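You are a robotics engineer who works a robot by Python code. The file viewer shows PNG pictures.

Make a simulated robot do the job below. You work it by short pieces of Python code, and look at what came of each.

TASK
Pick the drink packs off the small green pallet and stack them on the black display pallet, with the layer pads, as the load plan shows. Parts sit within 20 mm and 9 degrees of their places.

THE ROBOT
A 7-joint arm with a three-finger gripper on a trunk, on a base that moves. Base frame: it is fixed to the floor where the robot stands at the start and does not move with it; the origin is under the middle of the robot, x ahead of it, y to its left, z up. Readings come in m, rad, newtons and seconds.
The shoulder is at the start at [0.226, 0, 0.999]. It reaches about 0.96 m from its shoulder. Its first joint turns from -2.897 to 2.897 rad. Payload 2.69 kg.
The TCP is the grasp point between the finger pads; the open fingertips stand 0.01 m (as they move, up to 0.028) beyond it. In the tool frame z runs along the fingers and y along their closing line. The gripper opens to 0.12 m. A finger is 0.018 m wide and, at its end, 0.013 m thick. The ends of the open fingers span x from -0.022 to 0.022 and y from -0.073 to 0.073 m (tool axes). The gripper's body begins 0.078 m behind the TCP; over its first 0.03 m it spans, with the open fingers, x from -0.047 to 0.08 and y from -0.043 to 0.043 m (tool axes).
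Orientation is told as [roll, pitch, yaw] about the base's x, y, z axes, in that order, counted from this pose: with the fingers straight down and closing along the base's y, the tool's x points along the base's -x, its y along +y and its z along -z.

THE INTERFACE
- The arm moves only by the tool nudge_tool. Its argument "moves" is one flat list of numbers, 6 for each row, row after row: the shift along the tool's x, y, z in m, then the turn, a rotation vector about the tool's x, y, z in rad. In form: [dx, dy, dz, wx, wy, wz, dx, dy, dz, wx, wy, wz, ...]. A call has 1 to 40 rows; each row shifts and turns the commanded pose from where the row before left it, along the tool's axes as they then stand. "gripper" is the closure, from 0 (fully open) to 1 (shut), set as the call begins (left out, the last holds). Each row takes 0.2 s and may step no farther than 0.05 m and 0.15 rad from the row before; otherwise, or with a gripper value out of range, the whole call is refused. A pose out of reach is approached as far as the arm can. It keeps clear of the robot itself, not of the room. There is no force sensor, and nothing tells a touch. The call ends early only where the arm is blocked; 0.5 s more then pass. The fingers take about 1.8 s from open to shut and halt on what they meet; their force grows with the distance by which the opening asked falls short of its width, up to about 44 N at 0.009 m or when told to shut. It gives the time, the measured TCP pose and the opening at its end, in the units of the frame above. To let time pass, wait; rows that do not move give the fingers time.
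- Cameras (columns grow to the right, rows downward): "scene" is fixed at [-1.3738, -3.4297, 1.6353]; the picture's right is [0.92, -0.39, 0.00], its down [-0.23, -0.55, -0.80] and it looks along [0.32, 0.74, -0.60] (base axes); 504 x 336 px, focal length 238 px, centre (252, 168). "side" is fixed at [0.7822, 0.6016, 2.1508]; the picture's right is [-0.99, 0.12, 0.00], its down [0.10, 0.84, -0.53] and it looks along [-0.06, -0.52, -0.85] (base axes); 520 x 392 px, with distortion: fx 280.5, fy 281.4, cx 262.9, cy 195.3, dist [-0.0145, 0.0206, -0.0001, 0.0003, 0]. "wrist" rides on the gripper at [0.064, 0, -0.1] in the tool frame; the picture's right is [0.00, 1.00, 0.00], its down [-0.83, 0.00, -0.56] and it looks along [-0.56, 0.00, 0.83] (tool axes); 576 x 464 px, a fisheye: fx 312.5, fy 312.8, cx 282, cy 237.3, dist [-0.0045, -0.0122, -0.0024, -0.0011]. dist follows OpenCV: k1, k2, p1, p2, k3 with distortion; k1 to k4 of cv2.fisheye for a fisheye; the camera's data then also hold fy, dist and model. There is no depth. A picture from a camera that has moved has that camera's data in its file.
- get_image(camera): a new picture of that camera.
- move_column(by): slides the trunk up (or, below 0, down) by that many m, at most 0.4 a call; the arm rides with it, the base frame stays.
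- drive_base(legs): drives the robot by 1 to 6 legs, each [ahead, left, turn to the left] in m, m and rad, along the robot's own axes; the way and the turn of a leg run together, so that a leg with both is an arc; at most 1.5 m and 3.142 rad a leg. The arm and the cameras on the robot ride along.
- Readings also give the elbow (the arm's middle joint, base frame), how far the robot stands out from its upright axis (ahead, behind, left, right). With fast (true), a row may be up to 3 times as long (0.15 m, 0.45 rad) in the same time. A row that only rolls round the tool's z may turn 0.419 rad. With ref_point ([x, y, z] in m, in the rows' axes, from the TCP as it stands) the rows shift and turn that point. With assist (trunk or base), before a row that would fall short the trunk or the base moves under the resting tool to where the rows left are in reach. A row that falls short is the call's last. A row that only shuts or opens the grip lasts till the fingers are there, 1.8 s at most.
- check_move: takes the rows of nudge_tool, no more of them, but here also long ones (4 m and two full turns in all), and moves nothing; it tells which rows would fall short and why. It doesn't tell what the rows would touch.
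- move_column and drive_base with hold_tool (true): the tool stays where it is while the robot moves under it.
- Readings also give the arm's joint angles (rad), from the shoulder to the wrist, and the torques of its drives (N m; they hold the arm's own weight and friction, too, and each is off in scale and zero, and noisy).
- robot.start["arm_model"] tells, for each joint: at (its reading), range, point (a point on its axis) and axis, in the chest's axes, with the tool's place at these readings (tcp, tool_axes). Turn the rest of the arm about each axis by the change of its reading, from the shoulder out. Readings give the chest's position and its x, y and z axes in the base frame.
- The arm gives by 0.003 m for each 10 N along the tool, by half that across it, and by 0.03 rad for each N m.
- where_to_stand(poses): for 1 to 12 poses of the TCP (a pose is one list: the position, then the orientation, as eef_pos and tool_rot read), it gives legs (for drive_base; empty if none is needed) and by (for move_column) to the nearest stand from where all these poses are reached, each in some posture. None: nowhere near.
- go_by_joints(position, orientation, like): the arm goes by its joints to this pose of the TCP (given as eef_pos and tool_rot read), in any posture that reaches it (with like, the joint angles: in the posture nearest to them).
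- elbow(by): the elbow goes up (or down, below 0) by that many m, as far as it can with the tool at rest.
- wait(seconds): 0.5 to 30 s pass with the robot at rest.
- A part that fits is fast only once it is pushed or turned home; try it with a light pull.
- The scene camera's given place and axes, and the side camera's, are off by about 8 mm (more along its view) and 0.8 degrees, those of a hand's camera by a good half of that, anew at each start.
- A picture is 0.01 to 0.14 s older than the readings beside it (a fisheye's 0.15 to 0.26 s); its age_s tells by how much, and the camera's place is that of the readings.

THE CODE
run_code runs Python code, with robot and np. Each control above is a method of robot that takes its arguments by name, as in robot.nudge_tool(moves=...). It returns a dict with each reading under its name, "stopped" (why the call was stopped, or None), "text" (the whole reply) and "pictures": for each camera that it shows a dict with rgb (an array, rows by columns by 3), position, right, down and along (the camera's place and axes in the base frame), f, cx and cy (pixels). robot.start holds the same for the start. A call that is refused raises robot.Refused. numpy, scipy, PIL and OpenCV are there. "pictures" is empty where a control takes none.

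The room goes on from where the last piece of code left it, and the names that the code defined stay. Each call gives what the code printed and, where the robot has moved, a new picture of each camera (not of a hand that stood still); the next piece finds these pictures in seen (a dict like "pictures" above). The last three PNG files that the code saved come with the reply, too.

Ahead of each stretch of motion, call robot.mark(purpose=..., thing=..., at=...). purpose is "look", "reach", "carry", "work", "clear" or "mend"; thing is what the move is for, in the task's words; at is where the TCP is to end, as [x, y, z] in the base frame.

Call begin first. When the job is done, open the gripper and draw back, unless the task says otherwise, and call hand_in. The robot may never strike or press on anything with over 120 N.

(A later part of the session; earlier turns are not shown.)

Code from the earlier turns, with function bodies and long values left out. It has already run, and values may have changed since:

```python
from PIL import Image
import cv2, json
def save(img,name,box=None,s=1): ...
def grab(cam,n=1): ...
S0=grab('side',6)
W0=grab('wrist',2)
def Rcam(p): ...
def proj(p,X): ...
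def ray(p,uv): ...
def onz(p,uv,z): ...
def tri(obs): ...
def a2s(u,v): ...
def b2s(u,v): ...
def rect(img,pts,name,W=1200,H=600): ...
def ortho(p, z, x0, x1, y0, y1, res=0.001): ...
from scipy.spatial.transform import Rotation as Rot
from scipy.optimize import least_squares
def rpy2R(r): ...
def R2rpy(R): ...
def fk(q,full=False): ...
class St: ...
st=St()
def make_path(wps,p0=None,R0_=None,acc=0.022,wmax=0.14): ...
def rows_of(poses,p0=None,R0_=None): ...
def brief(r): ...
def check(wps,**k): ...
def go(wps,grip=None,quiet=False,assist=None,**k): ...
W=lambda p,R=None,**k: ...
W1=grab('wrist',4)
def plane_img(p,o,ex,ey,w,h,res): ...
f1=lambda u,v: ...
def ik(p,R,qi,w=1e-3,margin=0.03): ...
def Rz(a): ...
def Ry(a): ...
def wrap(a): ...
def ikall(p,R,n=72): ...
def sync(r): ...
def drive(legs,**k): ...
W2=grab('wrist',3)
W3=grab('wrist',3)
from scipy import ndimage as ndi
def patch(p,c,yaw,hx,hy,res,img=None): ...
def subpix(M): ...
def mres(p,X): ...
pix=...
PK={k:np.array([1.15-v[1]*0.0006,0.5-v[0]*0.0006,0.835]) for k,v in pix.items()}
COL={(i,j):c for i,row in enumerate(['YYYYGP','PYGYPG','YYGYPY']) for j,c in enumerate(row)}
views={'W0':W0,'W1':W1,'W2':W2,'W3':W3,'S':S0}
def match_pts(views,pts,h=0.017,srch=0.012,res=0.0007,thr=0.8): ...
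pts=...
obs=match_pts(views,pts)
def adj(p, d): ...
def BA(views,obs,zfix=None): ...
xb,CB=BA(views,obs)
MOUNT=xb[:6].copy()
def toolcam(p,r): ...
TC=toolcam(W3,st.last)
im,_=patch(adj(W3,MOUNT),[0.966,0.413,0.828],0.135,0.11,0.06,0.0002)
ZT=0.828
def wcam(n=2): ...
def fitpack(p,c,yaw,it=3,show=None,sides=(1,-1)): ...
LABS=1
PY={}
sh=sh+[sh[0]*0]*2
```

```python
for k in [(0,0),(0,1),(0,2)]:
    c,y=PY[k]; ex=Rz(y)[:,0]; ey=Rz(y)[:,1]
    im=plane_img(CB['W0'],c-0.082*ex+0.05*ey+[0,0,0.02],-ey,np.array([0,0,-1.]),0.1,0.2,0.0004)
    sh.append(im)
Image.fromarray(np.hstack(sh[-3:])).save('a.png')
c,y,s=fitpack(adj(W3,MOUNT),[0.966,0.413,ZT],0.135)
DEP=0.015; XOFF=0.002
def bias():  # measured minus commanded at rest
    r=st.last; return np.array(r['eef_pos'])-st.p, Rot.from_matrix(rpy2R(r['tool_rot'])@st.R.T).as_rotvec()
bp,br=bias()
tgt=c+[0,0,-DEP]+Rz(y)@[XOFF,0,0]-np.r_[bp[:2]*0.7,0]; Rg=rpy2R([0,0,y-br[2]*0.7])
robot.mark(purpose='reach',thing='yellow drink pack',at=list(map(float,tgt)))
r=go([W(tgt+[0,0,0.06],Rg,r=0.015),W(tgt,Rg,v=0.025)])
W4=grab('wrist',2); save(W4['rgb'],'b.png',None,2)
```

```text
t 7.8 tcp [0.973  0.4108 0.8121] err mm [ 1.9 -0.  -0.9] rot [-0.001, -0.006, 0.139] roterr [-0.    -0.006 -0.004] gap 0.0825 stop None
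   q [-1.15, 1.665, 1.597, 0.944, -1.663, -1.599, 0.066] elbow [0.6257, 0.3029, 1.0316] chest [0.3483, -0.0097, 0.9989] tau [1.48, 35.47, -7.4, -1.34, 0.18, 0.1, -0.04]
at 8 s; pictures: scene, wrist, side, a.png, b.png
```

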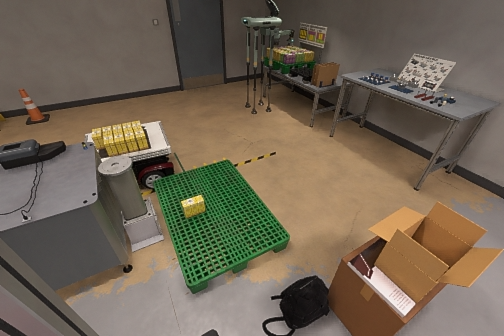

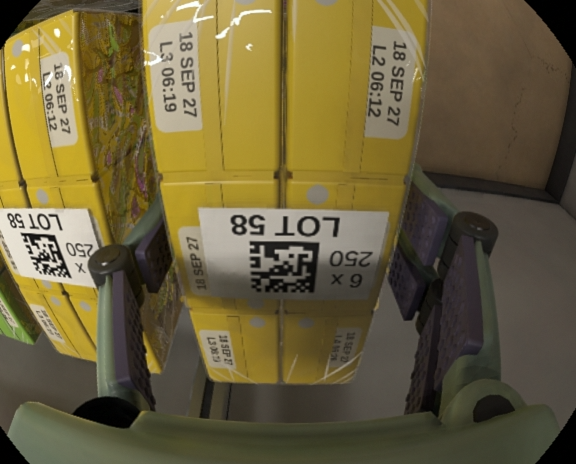

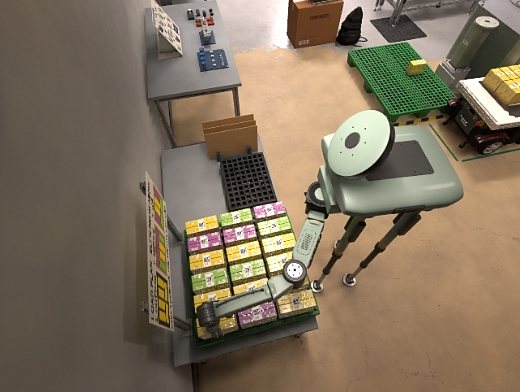

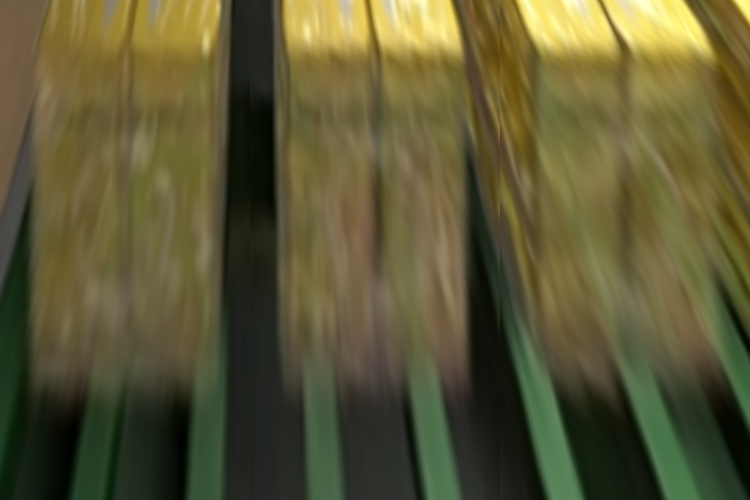

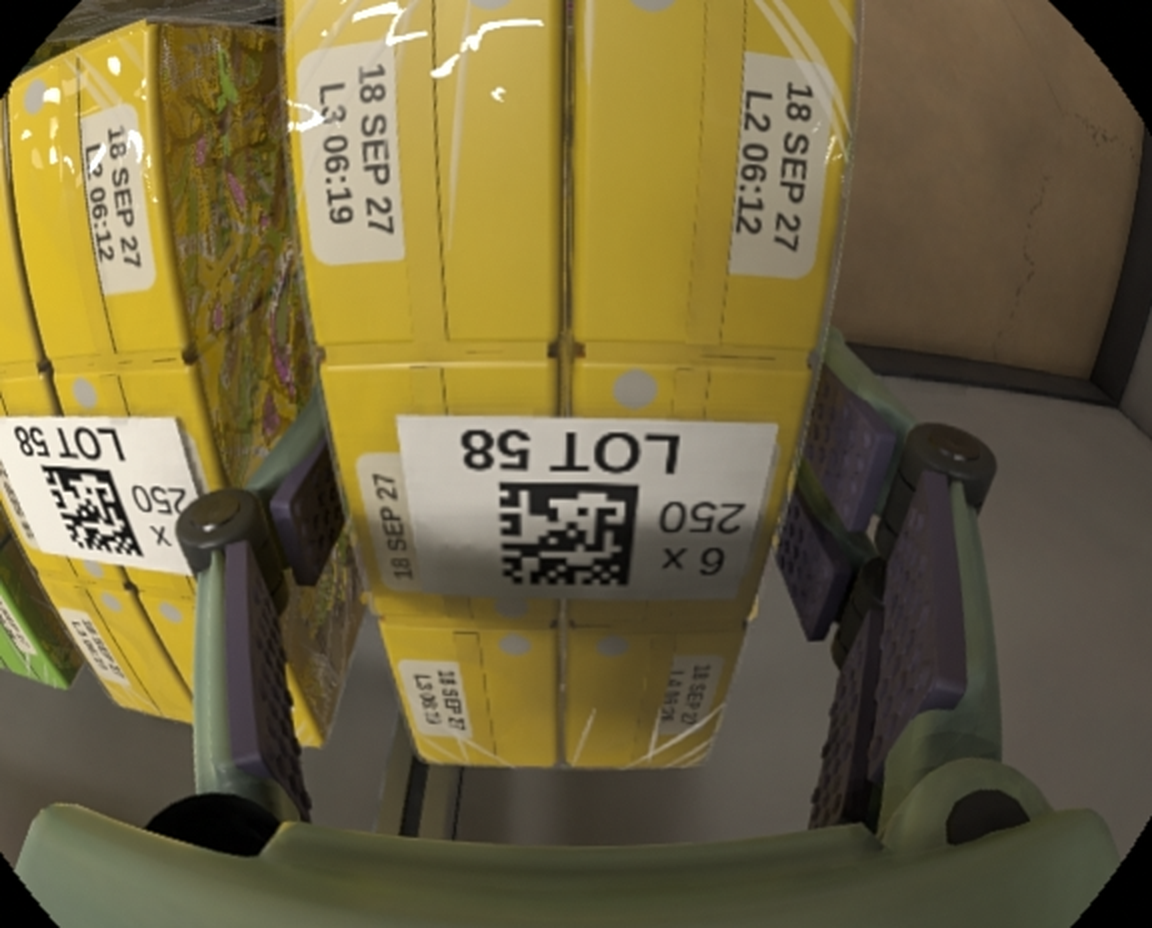

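```python
def grip(g):
    r=robot.nudge_tool(moves=[0.0]*6,gripper=float(g)); st.last=r; brief(r); return r
def inhand(p,r,ztop=-0.015,show=None):
    e=np.array(r['eef_pos']); Rt=rpy2R(r['tool_rot']); yaw=r['tool_rot'][2]
    c,y,s=fitpack(p,e+Rt@[0,0,ztop],yaw,show=show)
    return np.round(Rz(yaw).T@(c-e)*1000,1),round(y-yaw,3),s
r=grip(1.0); ZG=st.p[2]
W5=wcam(); print(inhand(W5,r,r['eef_pos'][2]-ZT))
Rp=rpy2R([0,0,0.10])
wp=[W(st.p+[0,0,0.03],v=0.025,r=0.01),W([st.p[0],st.p[1],0.982],r=0.025),W([0.86,-0.27,0.982],Rp,r=0.1),W([0.822,-0.565,0.87],Rp,r=0.04),W([0.822,-0.565,0.82],Rp)]
print(len(make_path(wp)),check(wp)['text'])
```

```text
t 8.7 tcp [0.9726 0.4106 0.8128] err mm [ 1.5 -0.2 -0.2] rot [-0.002, -0.008, 0.138] roterr [-0.001 -0.008 -0.005] gap 0.0747 stop None
   q [-1.152, 1.665, 1.595, 0.948, -1.663, -1.6, 0.066] elbow [0.6257, 0.3029, 1.0316] chest [0.3484, -0.0098, 0.9989] tau [-0.93, 35.34, -6.57, -1.97, 1.22, 0.27, -0.03]
(array([-1.3, -1.6, 15.2]), np.float64(0.0), np.float64(0.23))
27 every row is in reach
at 9 s; pictures: scene, wrist, side
```

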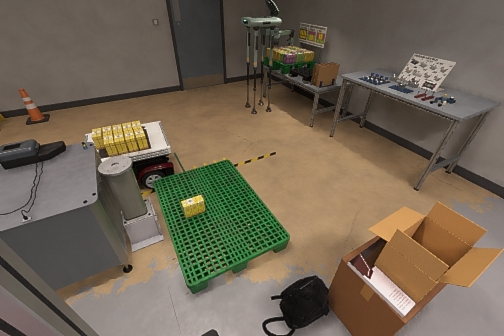

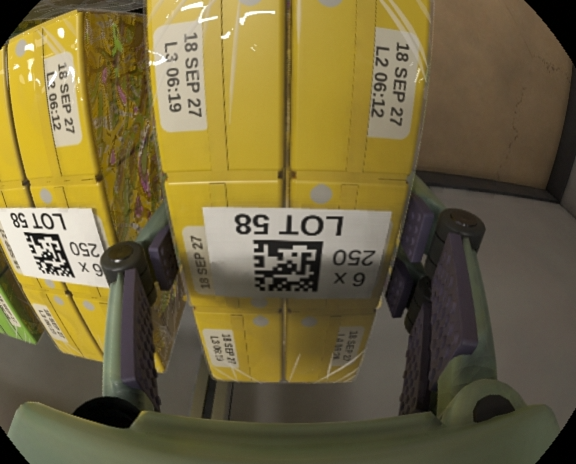

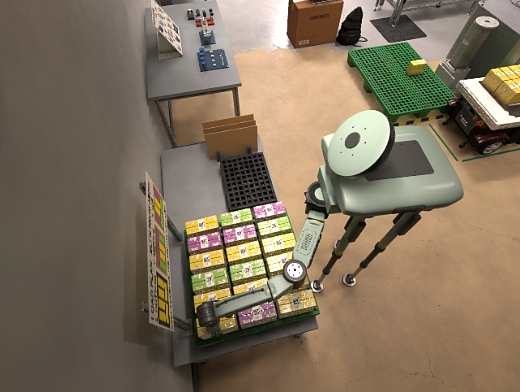

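```python
c5,y5,_=fitpack(W5,np.array(r['eef_pos'])*[1,1,0]+[0,0,ZT],r['tool_rot'][2])
GC=Rcam(W5)@(c5-W5['position']); GD=Rcam(W5)@Rz(y5)[:,0]; print(GC,GD)
robot.mark(purpose='carry',thing='yellow drink pack',at=[0.826,-0.574,0.775])
r=go(wp)
W6=wcam(3); S6=grab('side',4); sh=[]
print(inhand(W6,r,show=sh))
save(W6['rgb'],'a.png',None,2)
Image.fromarray(np.hstack([ortho(v,0.655,0.55,1.0,-0.72,-0.2,0.0007) for v in (CB['S'],W6)])).save('b.png')
```

```text
[0.0003 0.0056 0.1027] [-0.0072  0.8294  0.5586]
t 15.3 tcp [ 0.8204 -0.5638  0.8199] err mm [-1.6  1.2 -0.1] rot [0.001, -0.005, 0.101] roterr [ 0.001 -0.005  0.001] gap 0.0747 stop None
   q [0.494, 1.726, 1.688, 0.977, -1.759, -1.562, -1.564] elbow [0.7445, -0.2097, 1.0527] chest [0.3482, -0.0106, 1.0026] tau [2.23, 47.58, -12.15, -3.09, -0.02, -0.03, 0.01]
(array([-2.9, -0.1, 15. ]), np.float64(-0.006), np.float64(0.189))
at 15 s; pictures: scene, wrist, side, a.png, b.png
```

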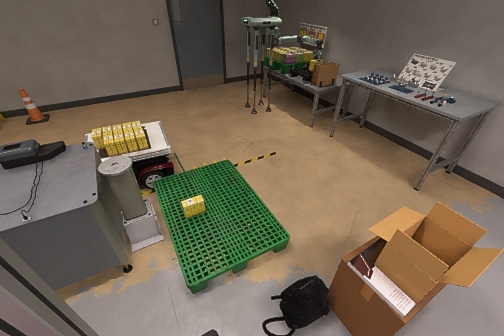

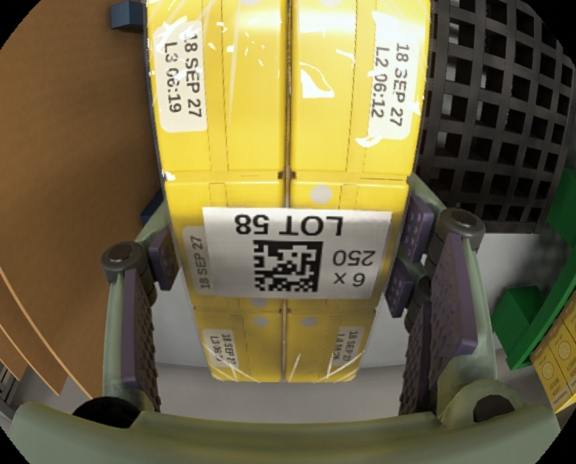

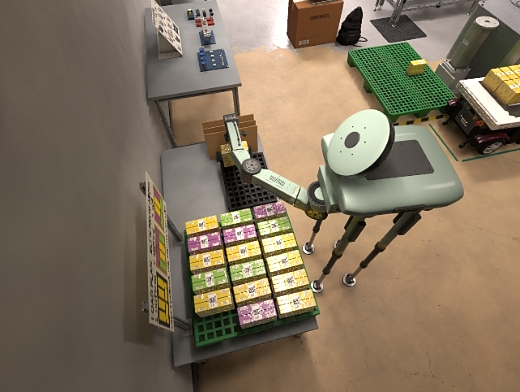

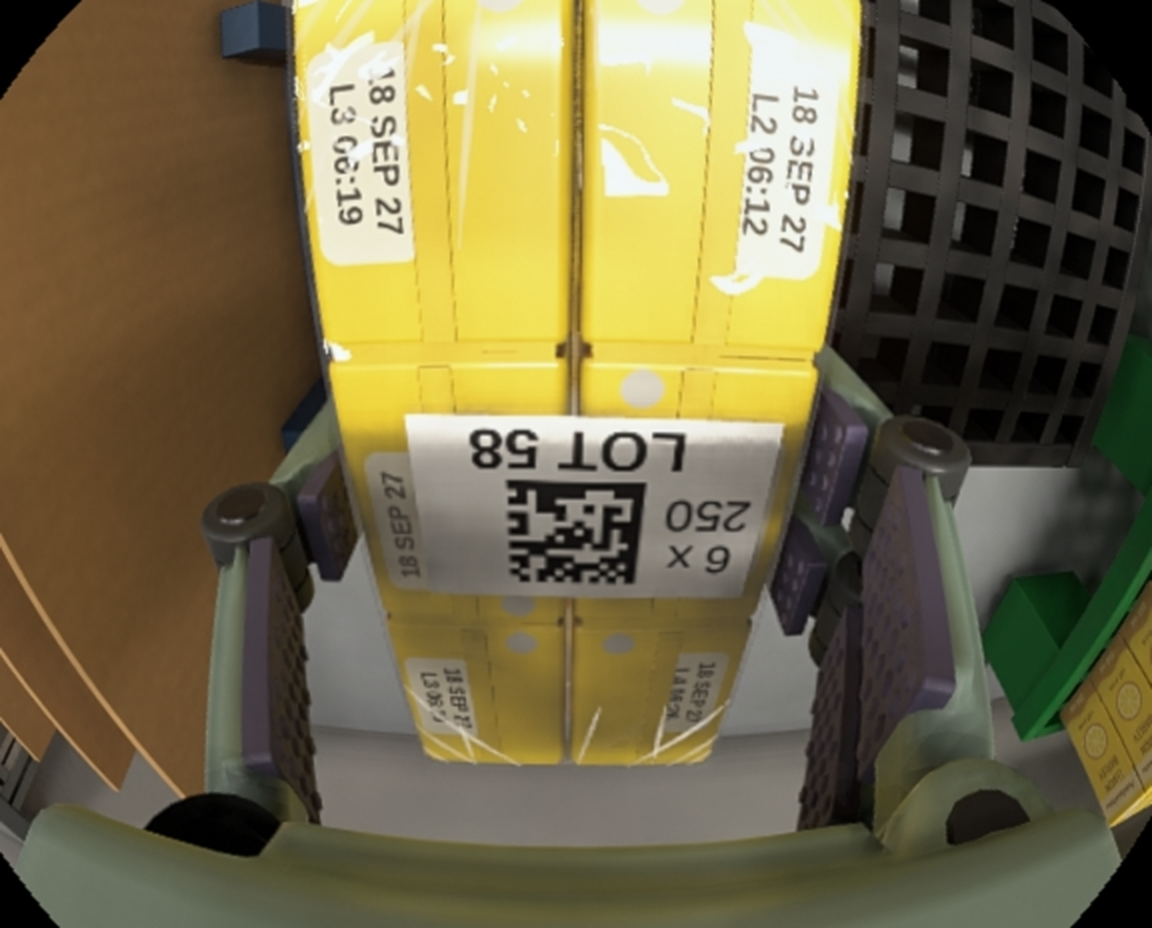

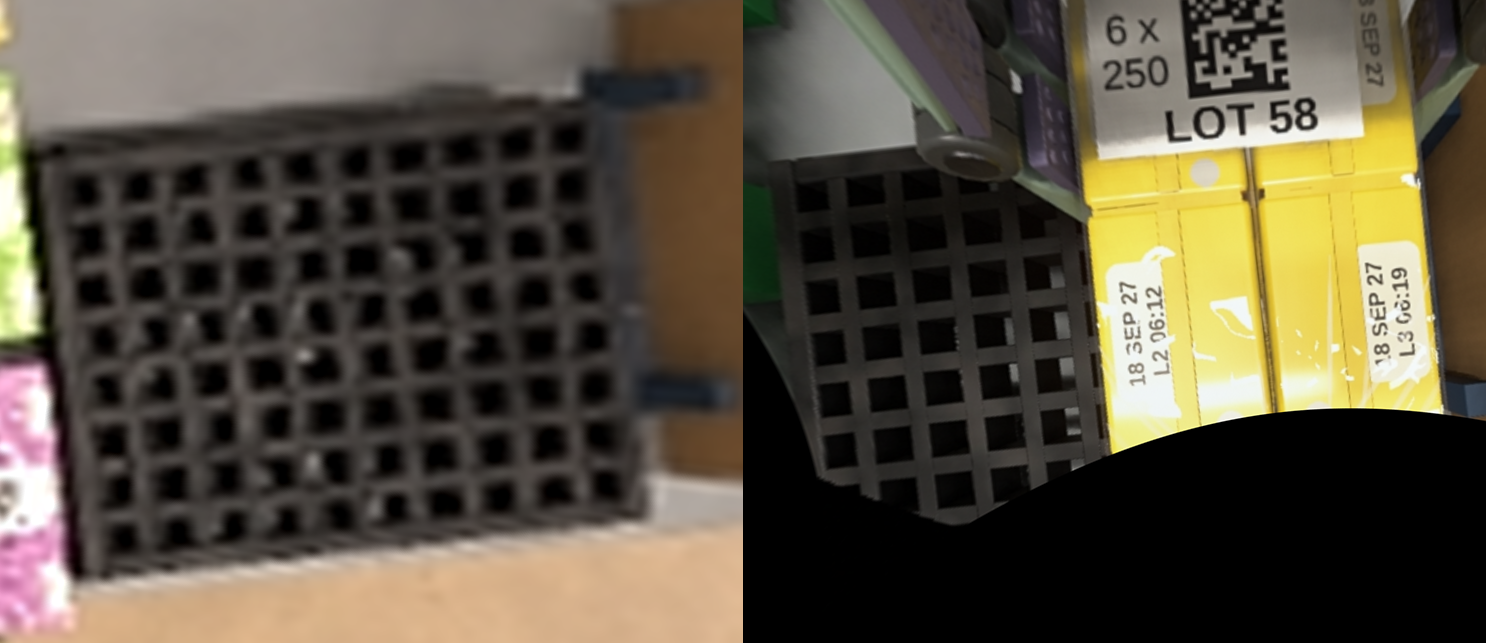

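```python
def holes(p,z,c0,yaw,pa,pb,thr=0.55,valid=None):
    out=[];res=0.0005
    T=np.ones((71,77),np.float32); T[12:-12,13:-13]=0; T=cv2.GaussianBlur(T,(0,0),2)
    for i in range(8):
        for j in range(10):
            X=np.r_[c0,z]+Rz(yaw)@np.array([(3.5-i)*pa,(4.5-j)*pb,0])
            im,ok=patch(p,X,yaw,0.0175+0.011,0.019+0.011,res)
            if ok<1: continue
            f=im.astype(np.float32); g=f.mean(2)
            core=f[22:-22,22:-22]
            if (core.max(2)-core.min(2)).max()>25 or np.percentile(g[22:-22,22:-22],90)<12 or np.percentile(g[22:-22,22:-22],97)>100: continue
            s=subpix(cv2.matchTemplate(np.minimum(g,np.percentile(g,70)).astype(np.float32),T,cv2.TM_CCOEFF_NORMED))
            if s and s[2]>thr:
                Y=X+Rz(yaw)@np.array([-(s[0]-22)*res,-(s[1]-22)*res,0]); out.append((i,j,proj(p,Y)[0],Y))
    return out
HO={'S':holes(CB['S'],0.655,[0.767,-0.44],0.098,0.0347,0.0375),'W6':holes(W6,0.665,[0.765,-0.44],0.098,0.0347,0.0378),
    'W1':holes(CB['W1'],0.66,[0.765,-0.44],0.098,0.0347,0.0375),'W0':holes(CB['W0'],0.66,[0.765,-0.44],0.098,0.0347,0.0375)}
print({k:len(v) for k,v in HO.items()})
cams={'S':CB['S'],'W6':W6,'W1':CB['W1'],'W0':CB['W0']}
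def gridX(x,ij): return np.r_[x[:3]]+(Rz(x[3])@np.array([[(3.5-i)*x[4],(4.5-j)*x[5],0] for i,j in ij]).T).T
def f(x,split=False):
    r=[]
    for n,(k,h) in enumerate(HO.items()):
        if not h: continue
        cam=adj(cams[k],x[6+6*n:12+6*n])
        r.append(((proj(cam,gridX(x,[(a[0],a[1]) for a in h]))-np.array([a[2] for a in h]))/0.4).ravel())
    if split: return r
    for n,k in enumerate(HO): r.append(x[6+6*n:12+6*n]/(np.r_[[0.003]*3,0.002,0.002,0.006] if k=='S' else np.r_[[0.003]*3,[0.001]*3]))
    return np.concatenate(r)
s=least_squares(f,np.r_[0.766,-0.44,0.66,0.098,0.0347,0.0375,np.zeros(24)],loss='soft_l1',x_scale=0.001)
print(s.x[:6],np.sqrt(np.diag(np.linalg.inv(s.jac.T@s.jac)))[:6]); print(s.x[6:].reshape(-1,6)); print([np.median(abs(a))*.4 for a in f(s.x,True)])
G=s.x[:6].copy(); Sfix=adj(CB['S'],s.x[6:12])
ims=[]
for cam in (Sfix,adj(W6,s.x[12:18])):
    im,_=patch(cam,G[:3],G[3],0.2,0.25,0.0007); im=np.clip(im*2.0,0,255).astype(np.uint8); n0,m0=(im.shape[0]-1)//2,(im.shape[1]-1)//2
    cv2.rectangle(im,(m0-286,n0-214),(m0+286,n0+214),(255,0,0),1)
    for i in range(8):
        for j in range(10): cv2.circle(im,(int(m0-(4.5-j)*G[5]/.0007),int(n0-(3.5-i)*G[4]/.0007)),2,(0,255,0),-1)
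    ims.append(im)
Image.fromarray(np.hstack(ims)).save('a.png')
# plan, from the nearer view
o=np.array([1.128,0.436,1.176]); ex=np.array([np.sin(0.117),-np.cos(0.117),0])
Image.fromarray(plane_img(CB['W2'],o-0.02*ex+[0,0,0.02],ex,np.array([0,0,-1.]),0.66,0.32,0.0004)).save('b.png')
```

```text
{'S': 78, 'W6': 20, 'W1': 3, 'W0': 0}
[ 0.7589 -0.4382  0.6627  0.1109  0.0351  0.0378] [0.0013 0.0013 0.0018 0.0027 0.0002 0.0002]
[[ 0.0006  0.0021  0.0001  0.0005 -0.0003 -0.0018]
 [-0.0013  0.0006  0.0014  0.0002  0.0002  0.0004]
 [ 0.0005 -0.0033 -0.0015 -0.0002  0.0001 -0.0003]
 [ 0.      0.      0.      0.      0.      0.    ]]
[np.float64(0.0766066858933101), np.float64(0.13046870770904206), np.float64(0.11169296654664151)]
at 15 s; pictures: a.png, b.png
```

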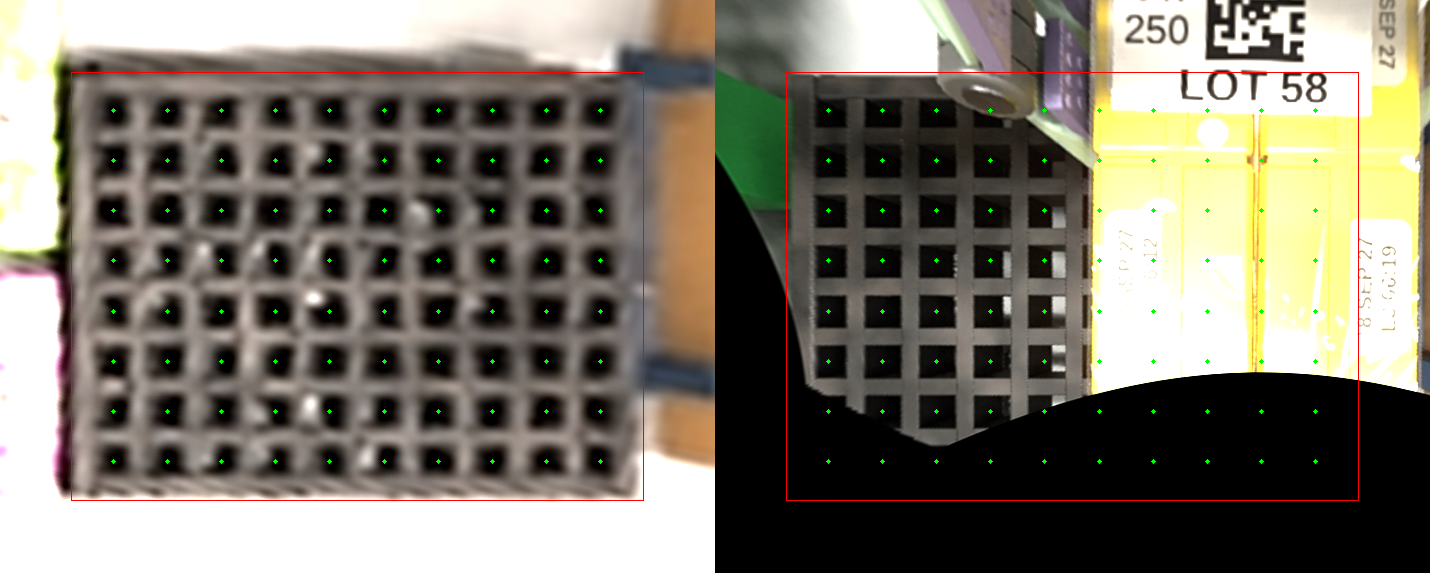

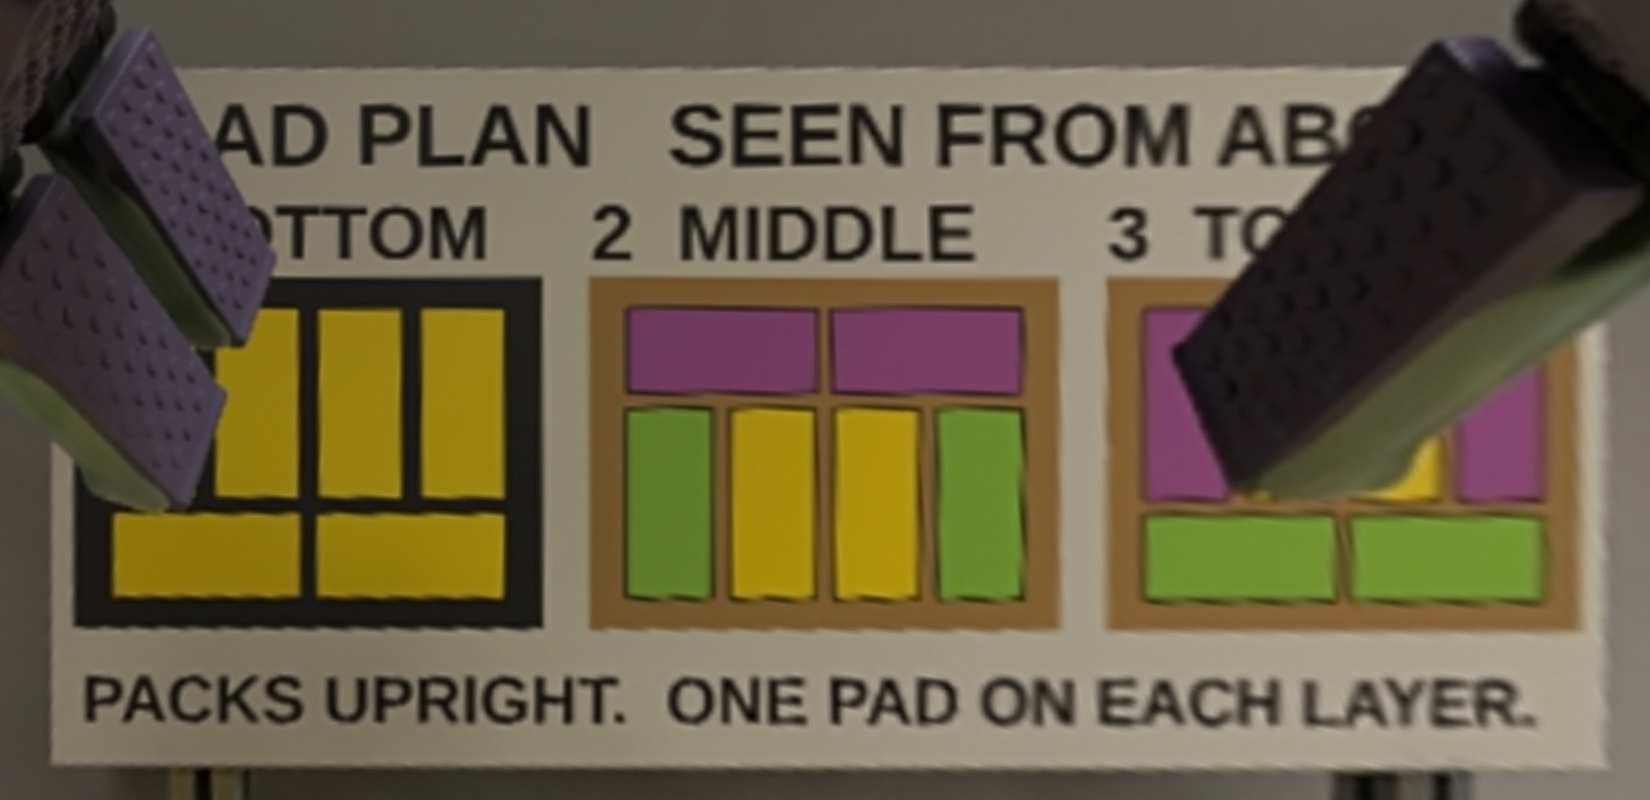

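```python
PC=np.array([0.759,-0.4382,0]); PYAW=0.111; ZD=0.661; HP=0.132
def P2B(u,v,z): return PC+Rz(PYAW)@np.array([u,v,0])+[0,0,z]
def B2P(X): return Rz(PYAW).T@(np.asarray(X)-PC)
def held(p):
    c=p['position']+Rcam(p).T@GC; d=Rcam(p).T@GD; return c,np.arctan2(d[1],d[0])
W6c=adj(W6,s.x[12:18]); c,y=held(W6c); print(c,y)
T=P2B(0.047,-0.141,ZD+HP); tgt=st.p+(T-c); Rg=Rz(PYAW-y)@st.R; print(T,tgt)
r=go([W(tgt+[0,0,0.02],Rg,r=0.008),W(tgt,Rg,v=0.012)])
W7=wcam(); print(held(W7),inhand(W7,r))
```

```text
[ 0.819  -0.5642  0.8331] 0.10142835294160635
[ 0.8213 -0.5731  0.793 ] [ 0.8243 -0.5739  0.7799]
t 16.2 tcp [ 0.822  -0.5726  0.7786] err mm [-2.3  1.3 -1.3] rot [0.004, -0.003, 0.11] roterr [ 0.004 -0.003  0.   ] gap 0.0747 stop None
   q [0.527, 1.662, 1.707, 0.923, -1.721, -1.52, -1.552] elbow [0.7409, -0.2217, 1.0273] chest [0.3483, -0.0107, 1.0028] tau [1.77, 49.13, -11.98, -2.5, -0.07, 0.02, 0.01]
(array([ 0.8217, -0.5745,  0.794 ]), np.float64(0.11085358107020522)) (array([-0. , -1.5, 15. ]), np.float64(-0.004), np.float64(0.223))
at 16 s; pictures: scene, wrist, side
```

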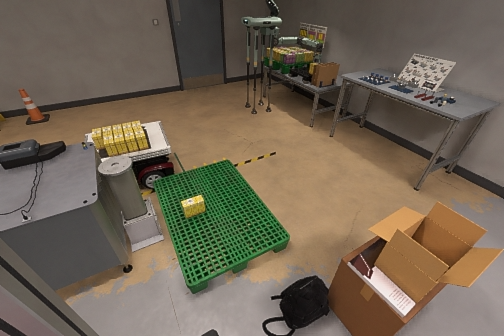

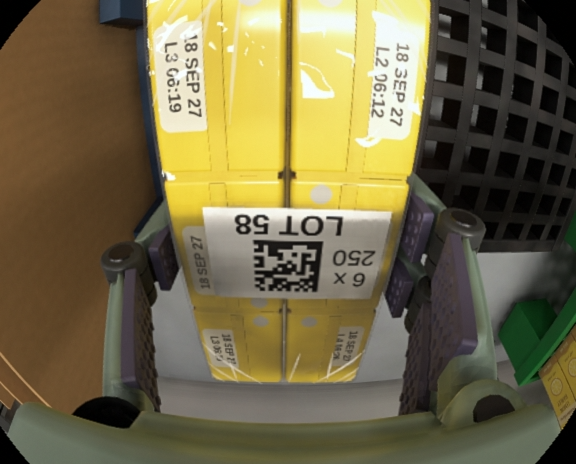

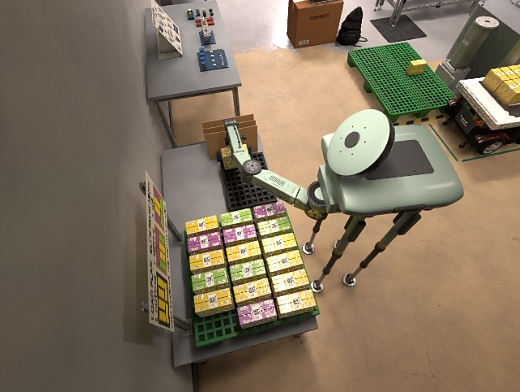

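```python
r=go([W(st.p+[0,0.0007,-0.005],v=0.006)])
W8=wcam(); print(held(W8),inhand(W8,r))
```

```text
t 16.9 tcp [ 0.8217 -0.5731  0.7742] err mm [-2.6  0.1 -0.7] rot [0.004, -0.003, 0.11] roterr [ 0.004 -0.003  0.   ] gap 0.0747 stop None
   q [0.527, 1.644, 1.703, 0.925, -1.705, -1.513, -1.553] elbow [0.7382, -0.2189, 1.0267] chest [0.3477, -0.0114, 1.0065] tau [2.87, 48.29, -11.85, -2.47, -0.14, -0.06, 0.01]
(array([ 0.8214, -0.5732,  0.7885]), np.float64(0.10935088882456463)) (array([-0.4,  0.2, 15. ]), np.float64(-0.004), np.float64(0.231))
at 17 s; pictures: scene, wrist, side
```

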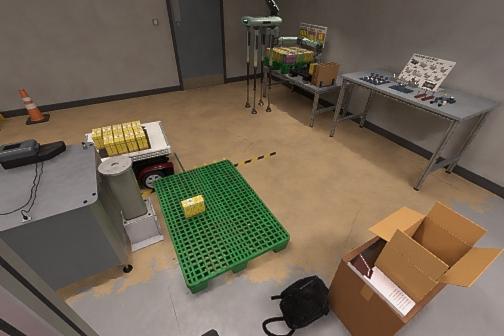

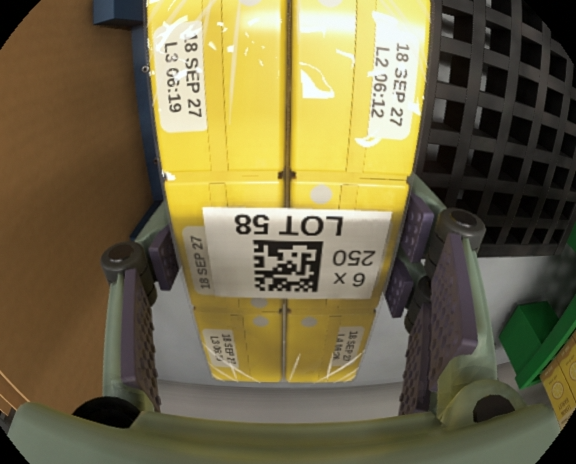

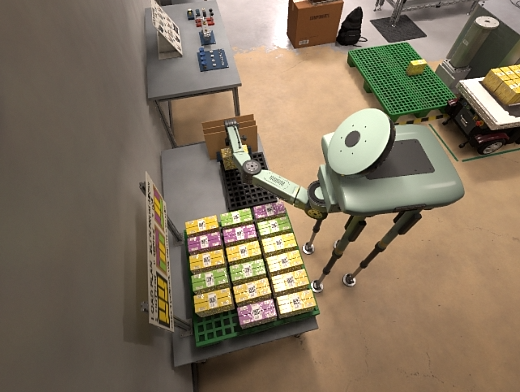

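```python
c,y=PY[(2,5)]; ex=Rz(y)[:,0]; ey=Rz(y)[:,1]; ims=[]
for cam in (W6,W7,W8):
    ims.append(plane_img(cam,c-0.038*ey-0.12*ex+[0,0,0.02],ex,np.array([0,0,-1.]),0.24,0.28,0.0005))
Image.fromarray(np.hstack(ims)).save('a.png')
HO={'S':HO['S'],'W6':holes(W6,G[2],G[:2],G[3],G[4],G[5]),'W7':holes(W7,G[2],G[:2],G[3],G[4],G[5]),'W8':holes(W8,G[2],G[:2],G[3],G[4],G[5]),'W1':HO['W1']}
cams.update(W7=W7,W8=W8); print({k:len(v) for k,v in HO.items()})
s=least_squares(f,np.r_[G,np.zeros(30)],loss='soft_l1',x_scale=0.001)
print(s.x[:6],np.sqrt(np.diag(np.linalg.inv(s.jac.T@s.jac)))[:6]); print(s.x[6:].reshape(-1,6))
c,y=PY[(2,1)]; ex=Rz(y)[:,0]; ey=Rz(y)[:,1]
Image.fromarray(plane_img(adj(S6,xb[6+24:12+24]),c+0.038*ey+0.12*ex+[0,0,0.02],-ex,np.array([0,0,-1.]),0.24,0.28,0.0005)).save('b.png')
```

```text
{'S': 78, 'W6': 23, 'W7': 18, 'W8': 16, 'W1': 3}
[ 0.76   -0.4387  0.6604  0.1142  0.0351  0.0379] [0.0009 0.0009 0.0013 0.0021 0.0001 0.0002]
[[ 0.0004  0.0015 -0.002   0.0007 -0.     -0.0007]
 [-0.0029 -0.0005  0.0001 -0.0004 -0.0002  0.0018]
 [-0.0021  0.0002  0.0019  0.0005  0.0007 -0.0006]
 [-0.0009 -0.0015  0.0007 -0.0001 -0.     -0.0001]
 [ 0.0013 -0.0023 -0.0001 -0.0001 -0.0001 -0.0003]]
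at 17 s; pictures: a.png, b.png
```

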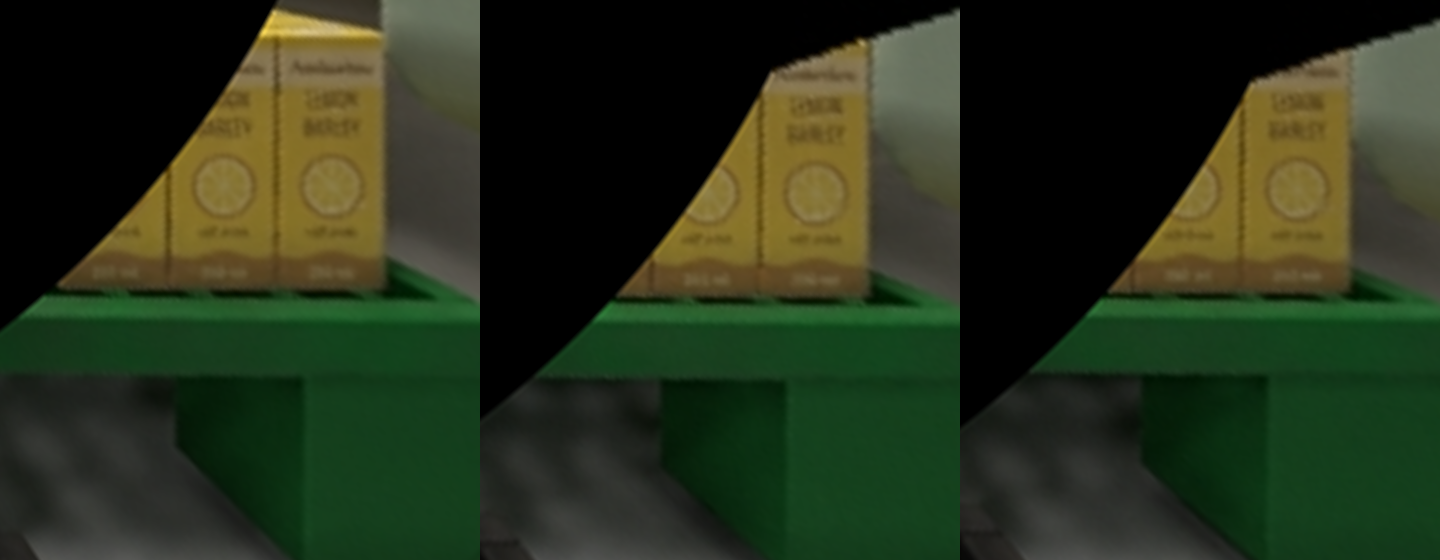

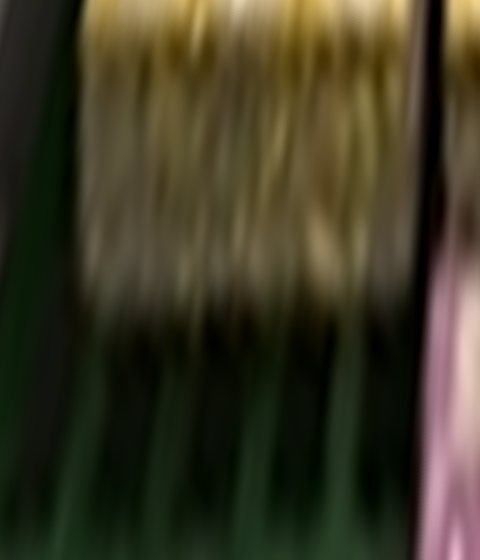

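```python
HP=0.127; ZD=0.660; PC=np.array([0.760,-0.4387,0]); PYAW=0.114
r=go([W(st.p+[0,0,-0.004],v=0.006)])
W9=wcam(); print(held(W9),inhand(W9,r))
```

```text
t 17.4 tcp [ 0.8225 -0.5734  0.7733] err mm [-1.8 -0.2  2.4] rot [-0.001, -0.007, 0.109] roterr [-0.    -0.007 -0.001] gap 0.0747 stop None
   q [0.524, 1.642, 1.702, 0.93, -1.7, -1.506, -1.555] elbow [0.7421, -0.2223, 1.0253] chest [0.3475, -0.0112, 1.0066] tau [1.26, 43.28, -9.66, -2.21, 0.09, -0.19, -0.04]
(array([ 0.8233, -0.5733,  0.7879]), np.float64(0.11012467549621467)) (array([ 0.7,  0.4, 15. ]), np.float64(-0.002), np.float64(0.231))
at 17 s; pictures: scene, wrist, side
```

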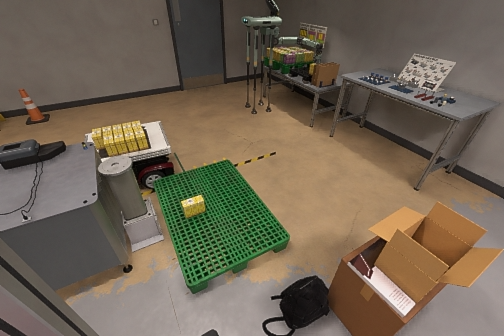

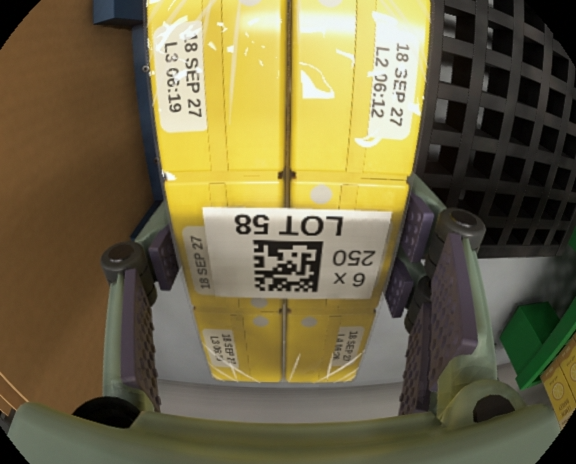

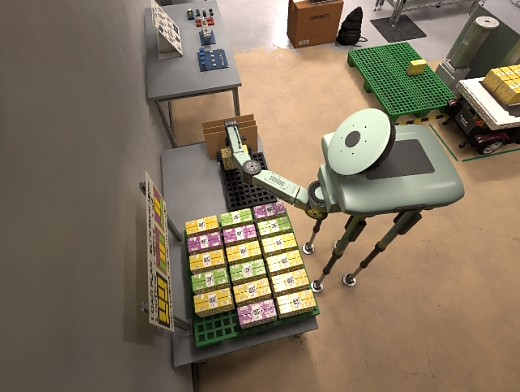

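```python
GO=0.315
NAME={'Y':'yellow drink pack','G':'green drink pack','P':'purple drink pack'}
def yawof(R): return np.arctan2(R[1,1],R[0,1])-np.pi/2
def release(thing):
    robot.mark(purpose='clear',thing=thing,at=list(map(float,st.p+[0,0,0.06])))
    return grip(GO)
def to_pack(k,via,zc=0.905):
    c,y=PY[k]; Rg=rpy2R([0,0,y])
    robot.mark(purpose='reach',thing=NAME[COL[k]],at=[float(c[0]),float(c[1]),ZT-DEP])
    wp=via+[W([c[0],c[1],zc],Rg,r=0.035),W([c[0],c[1],0.868],Rg)]
    return wp
def aim(k,show):
    p=wcam(); c,y,s=fitpack(p,PY[k][0],PY[k][1],show=show); h,hy=held(p)
    d=c-h; print('pack',k,c,round(y,3),s,'shift',np.round(Rz(y).T@d*1000,1),'dyaw',round(y-hy,3),'prior diff',np.round((c-PY[k][0])*1000,1))
    return p,c,y,s,d,y-hy
release('yellow drink pack')
wp=to_pack((2,1),[W(st.p+[0,0,0.05],v=0.03,r=0.01),W([st.p[0],st.p[1],0.905],r=0.05)])
print(check(wp)['text'])
r=go(wp); sh=[]
A=aim((2,1),sh); Image.fromarray(sh[0]).save('a.png')
```

```text
t 18.8 tcp [ 0.8224 -0.5728  0.7694] err mm [-1.9  0.4 -1.5] rot [-0.001, -0.007, 0.107] roterr [-0.    -0.007 -0.003] gap 0.0823 stop None
   q [0.525, 1.634, 1.702, 0.927, -1.695, -1.503, -1.553] elbow [0.7418, -0.2215, 1.0246] chest [0.3469, -0.0107, 1.0056] tau [1.25, 35.76, -7.27, -1.72, 0.04, -0.07, -0.04]
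every row is in reach
t 24.1 tcp [0.983  0.3153 0.8669] err mm [ 0.5 -0.6 -1.1] rot [-0.002, -0.004, 0.109] roterr [-0.002 -0.004  0.002] gap 0.0823 stop None
   q [-1.147, 1.674, 1.428, 1.196, -1.616, -1.738, -0.166] elbow [0.6269, 0.3, 1.039] chest [0.3482, -0.0106, 0.998] tau [1.08, 31.4, -7.95, -0.96, 0.25, 0.22, -0.04]
pack (2, 1) [0.9807 0.314  0.828 ] 0.107 0.267 shift [ -1.2  -1.1 -53.7] dyaw -0.0 prior diff [-1.8 -1.8  0. ]
at 24 s; pictures: scene, wrist, side, a.png
```

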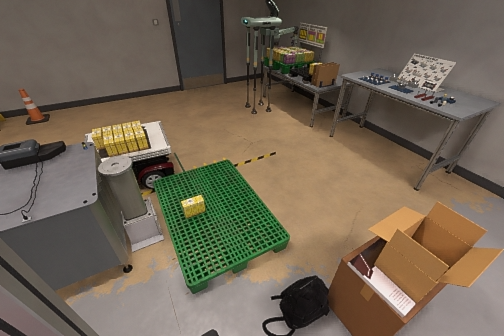

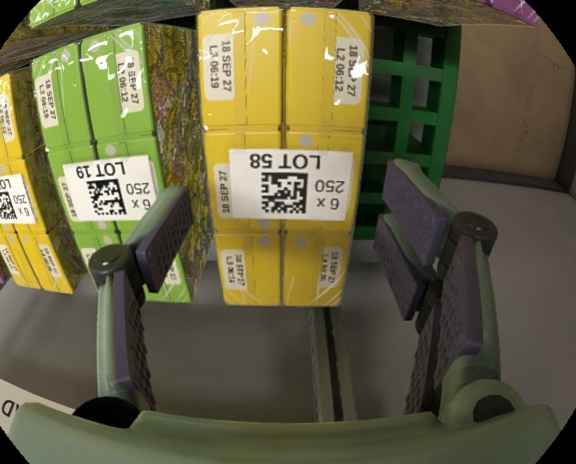

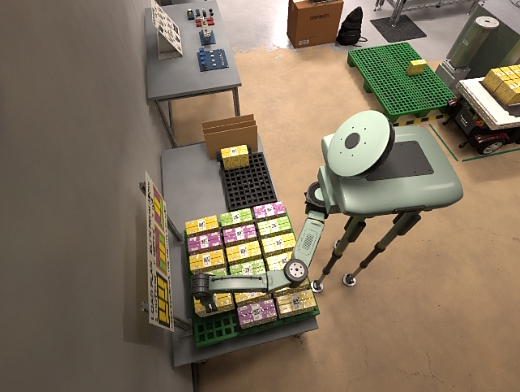

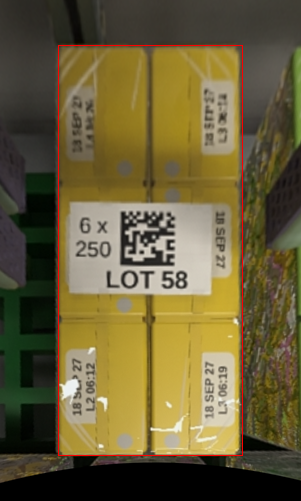

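```python
def pick(k,A):
    p,c,y,s,d,dy=A
    assert s>0.08 and np.hypot(*d[:2])<0.012 and abs(dy)<0.06
    tgt=np.r_[st.p[:2]+d[:2],ZT-DEP+0.001]; Rg=Rz(dy)@st.R
    r=go([W(np.r_[tgt[:2],0.857],Rg,r=0.004,v=0.012),W(tgt,Rg,v=0.02)],quiet=True)
    e=np.array(r['eef_pos'])-st.p
    if e[2]>0.003: brief(r); raise RuntimeError('stopped high')
    r=grip(1.0); assert 0.070<r['finger_gap']<0.079
    return r
def lift_wps(z=0.975): return [W(st.p+[0,0,0.025],v=0.025,r=0.01),W([st.p[0],st.p[1],z],r=0.025)]
def heldfit(p,show=None):
    h,hy=held(p); c,y,s=fitpack(p,h,hy,show=show); print('in hand',np.round(Rz(hy).T@(c-h)*1000,1),round(y-hy,3),s); return c,y
pick((2,1),A)
T=P2B(0.047,-0.047,ZD+HP); Rp=rpy2R([0,0,PYAW])
robot.mark(purpose='carry',thing='yellow drink pack',at=[float(T[0]),float(T[1]),float(T[2]-DEP)])
wp=lift_wps()+[W([0.85,-0.27,0.975],Rp,r=0.08),W([T[0],T[1]+0.004,0.88],Rp,r=0.04),W([T[0],T[1],0.822],Rp)]
r=go(wp); p=wcam(); sh=[]; c,y=heldfit(p,sh); print('held',B2P(c),y-PYAW)
def ptop(p,z,res=0.0007):
    im,_=patch(p,P2B(0,0,z),PYAW,0.2,0.25,res); im=im.copy(); n0,m0=(im.shape[0]-1)//2,(im.shape[1]-1)//2
    return im,n0,m0
def overlay(p,z,slots,res=0.0007,pad=None):
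    im,n0,m0=ptop(p,z,res)
    for u,v,cr in slots:
        a,b=(0.038,0.0825) if cr else (0.0825,0.038)
        cv2.rectangle(im,(int(round(m0-(v+b)/res)),int(round(n0-(u+a)/res))),(int(round(m0-(v-b)/res)),int(round(n0-(u-a)/res))),(255,0,0),1)
    if pad: cv2.rectangle(im,(int(round(m0-pad[1]/res)),int(round(n0-pad[0]/res))),(int(round(m0+pad[1]/res)),int(round(n0+pad[0]/res))),(0,255,255),1)
    return im
L1=[(0.047,v,0) for v in (-0.141,-0.047,0.047,0.141)]+[(-0.0925,v,1) for v in (-0.096,0.096)]
Image.fromarray(np.hstack([overlay(p,ZD+HP,L1),overlay(p,ZD,L1)])).save('a.png')
```

```text
t 26.3 tcp [0.9812 0.3145 0.814 ] err mm [-0.3 -0.2  0. ] rot [-0.001, -0.004, 0.107] roterr [-0.001 -0.004  0.   ] gap 0.0749 stop None
   q [-1.169, 1.597, 1.475, 1.246, -1.566, -1.667, -0.183] elbow [0.6197, 0.3082, 1.0136] chest [0.3478, -0.0106, 1.0004] tau [0.37, 32.21, -8.59, -1.27, 1.11, 0.64, -0.04]
t 32.2 tcp [ 0.8102 -0.4807  0.8205] err mm [-1.8 -0.7 -1.5] rot [-0.001, -0.004, 0.107] roterr [-0.001 -0.004 -0.007] gap 0.0749 stop None
   q [0.211, 1.766, 1.656, 1.405, -1.773, -1.518, -1.71] elbow [0.7852, -0.1174, 1.0656] chest [0.3485, -0.0097, 1.0016] tau [1.84, 40.55, -15.32, -2.71, -0.01, -0.05, -0.03]
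in hand [2.  0.3 0. ] -0.008 0.202
held [ 0.0456 -0.0476  0.8352] -0.014208119487381904
at 32 s; pictures: scene, wrist, side, a.png
```

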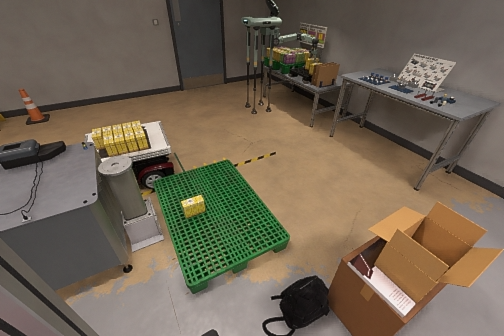

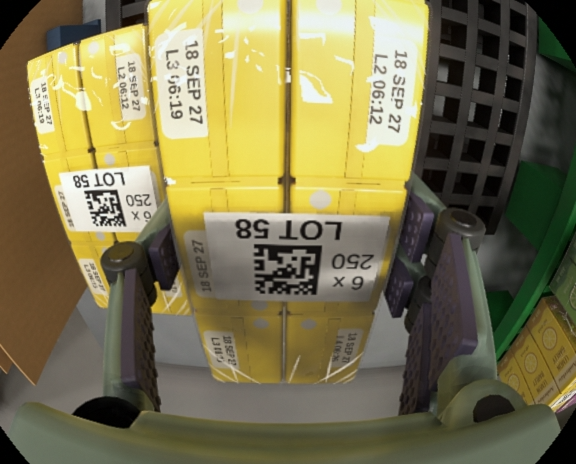

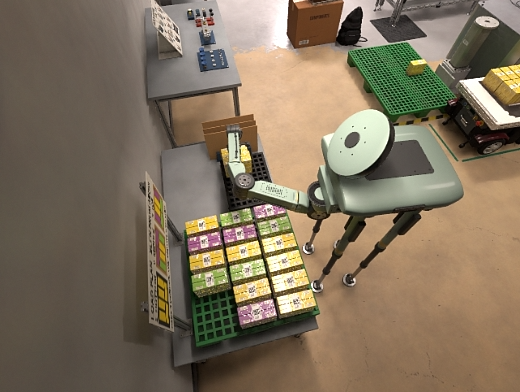

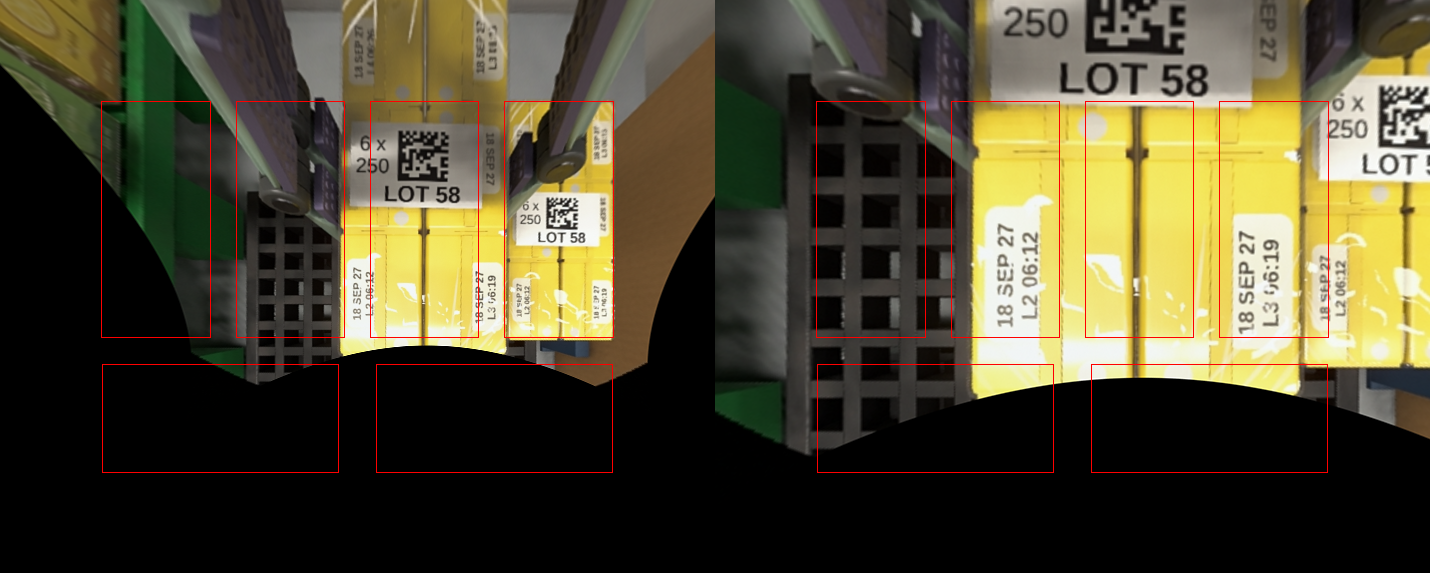

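```python
ZGR=0.814
def place(T,yawT,c,y,zg=None):
    zg=ZGR if zg is None else zg
    tgt=np.r_[st.p[:2]+(T-c)[:2],T[2]+zg-ZT-0.002]; dy=yawT-y; Rg=Rz(dy)@st.R
    assert np.hypot(*(T-c)[:2])<0.015 and abs(dy)<0.06
    t0=st.last['joint torques'][1]
    r=go([W(np.r_[tgt[:2],st.p[2]-0.01],Rg,r=0.004,v=0.012),W(tgt+[0,0,0.012],Rg,r=0.003,v=0.02),W(tgt,Rg,v=0.008)])
    print('tau2',t0,'->',r['joint torques'][1])
    return r
def up_wps(z): return [W(st.p+[0,0,0.045],v=0.025,r=0.01),W([st.p[0],st.p[1],z],r=0.045)]
r=place(T,PYAW,c,y)
p=wcam(); c,y=heldfit(p); print('set',B2P(c),y-PYAW)
```

```text
t 33.5 tcp [ 0.8113 -0.4808  0.7737] err mm [-2.  -1.5  2.7] rot [-0.002, -0.004, 0.124] roterr [-0.001 -0.004 -0.004] gap 0.0749 stop None
   q [0.213, 1.719, 1.714, 1.414, -1.737, -1.452, -1.731] elbow [0.7887, -0.1202, 1.0443] chest [0.3488, -0.01, 0.9967] tau [0.84, 36.04, -12.16, -2.36, 0.43, 0.22, -0.04]
tau2 40.55 -> 36.04
in hand [2.  0.2 0. ] -0.008 0.204
set [ 0.0474 -0.0475  0.7894] 0.0027884809929768634
at 33 s; pictures: scene, wrist, side
```

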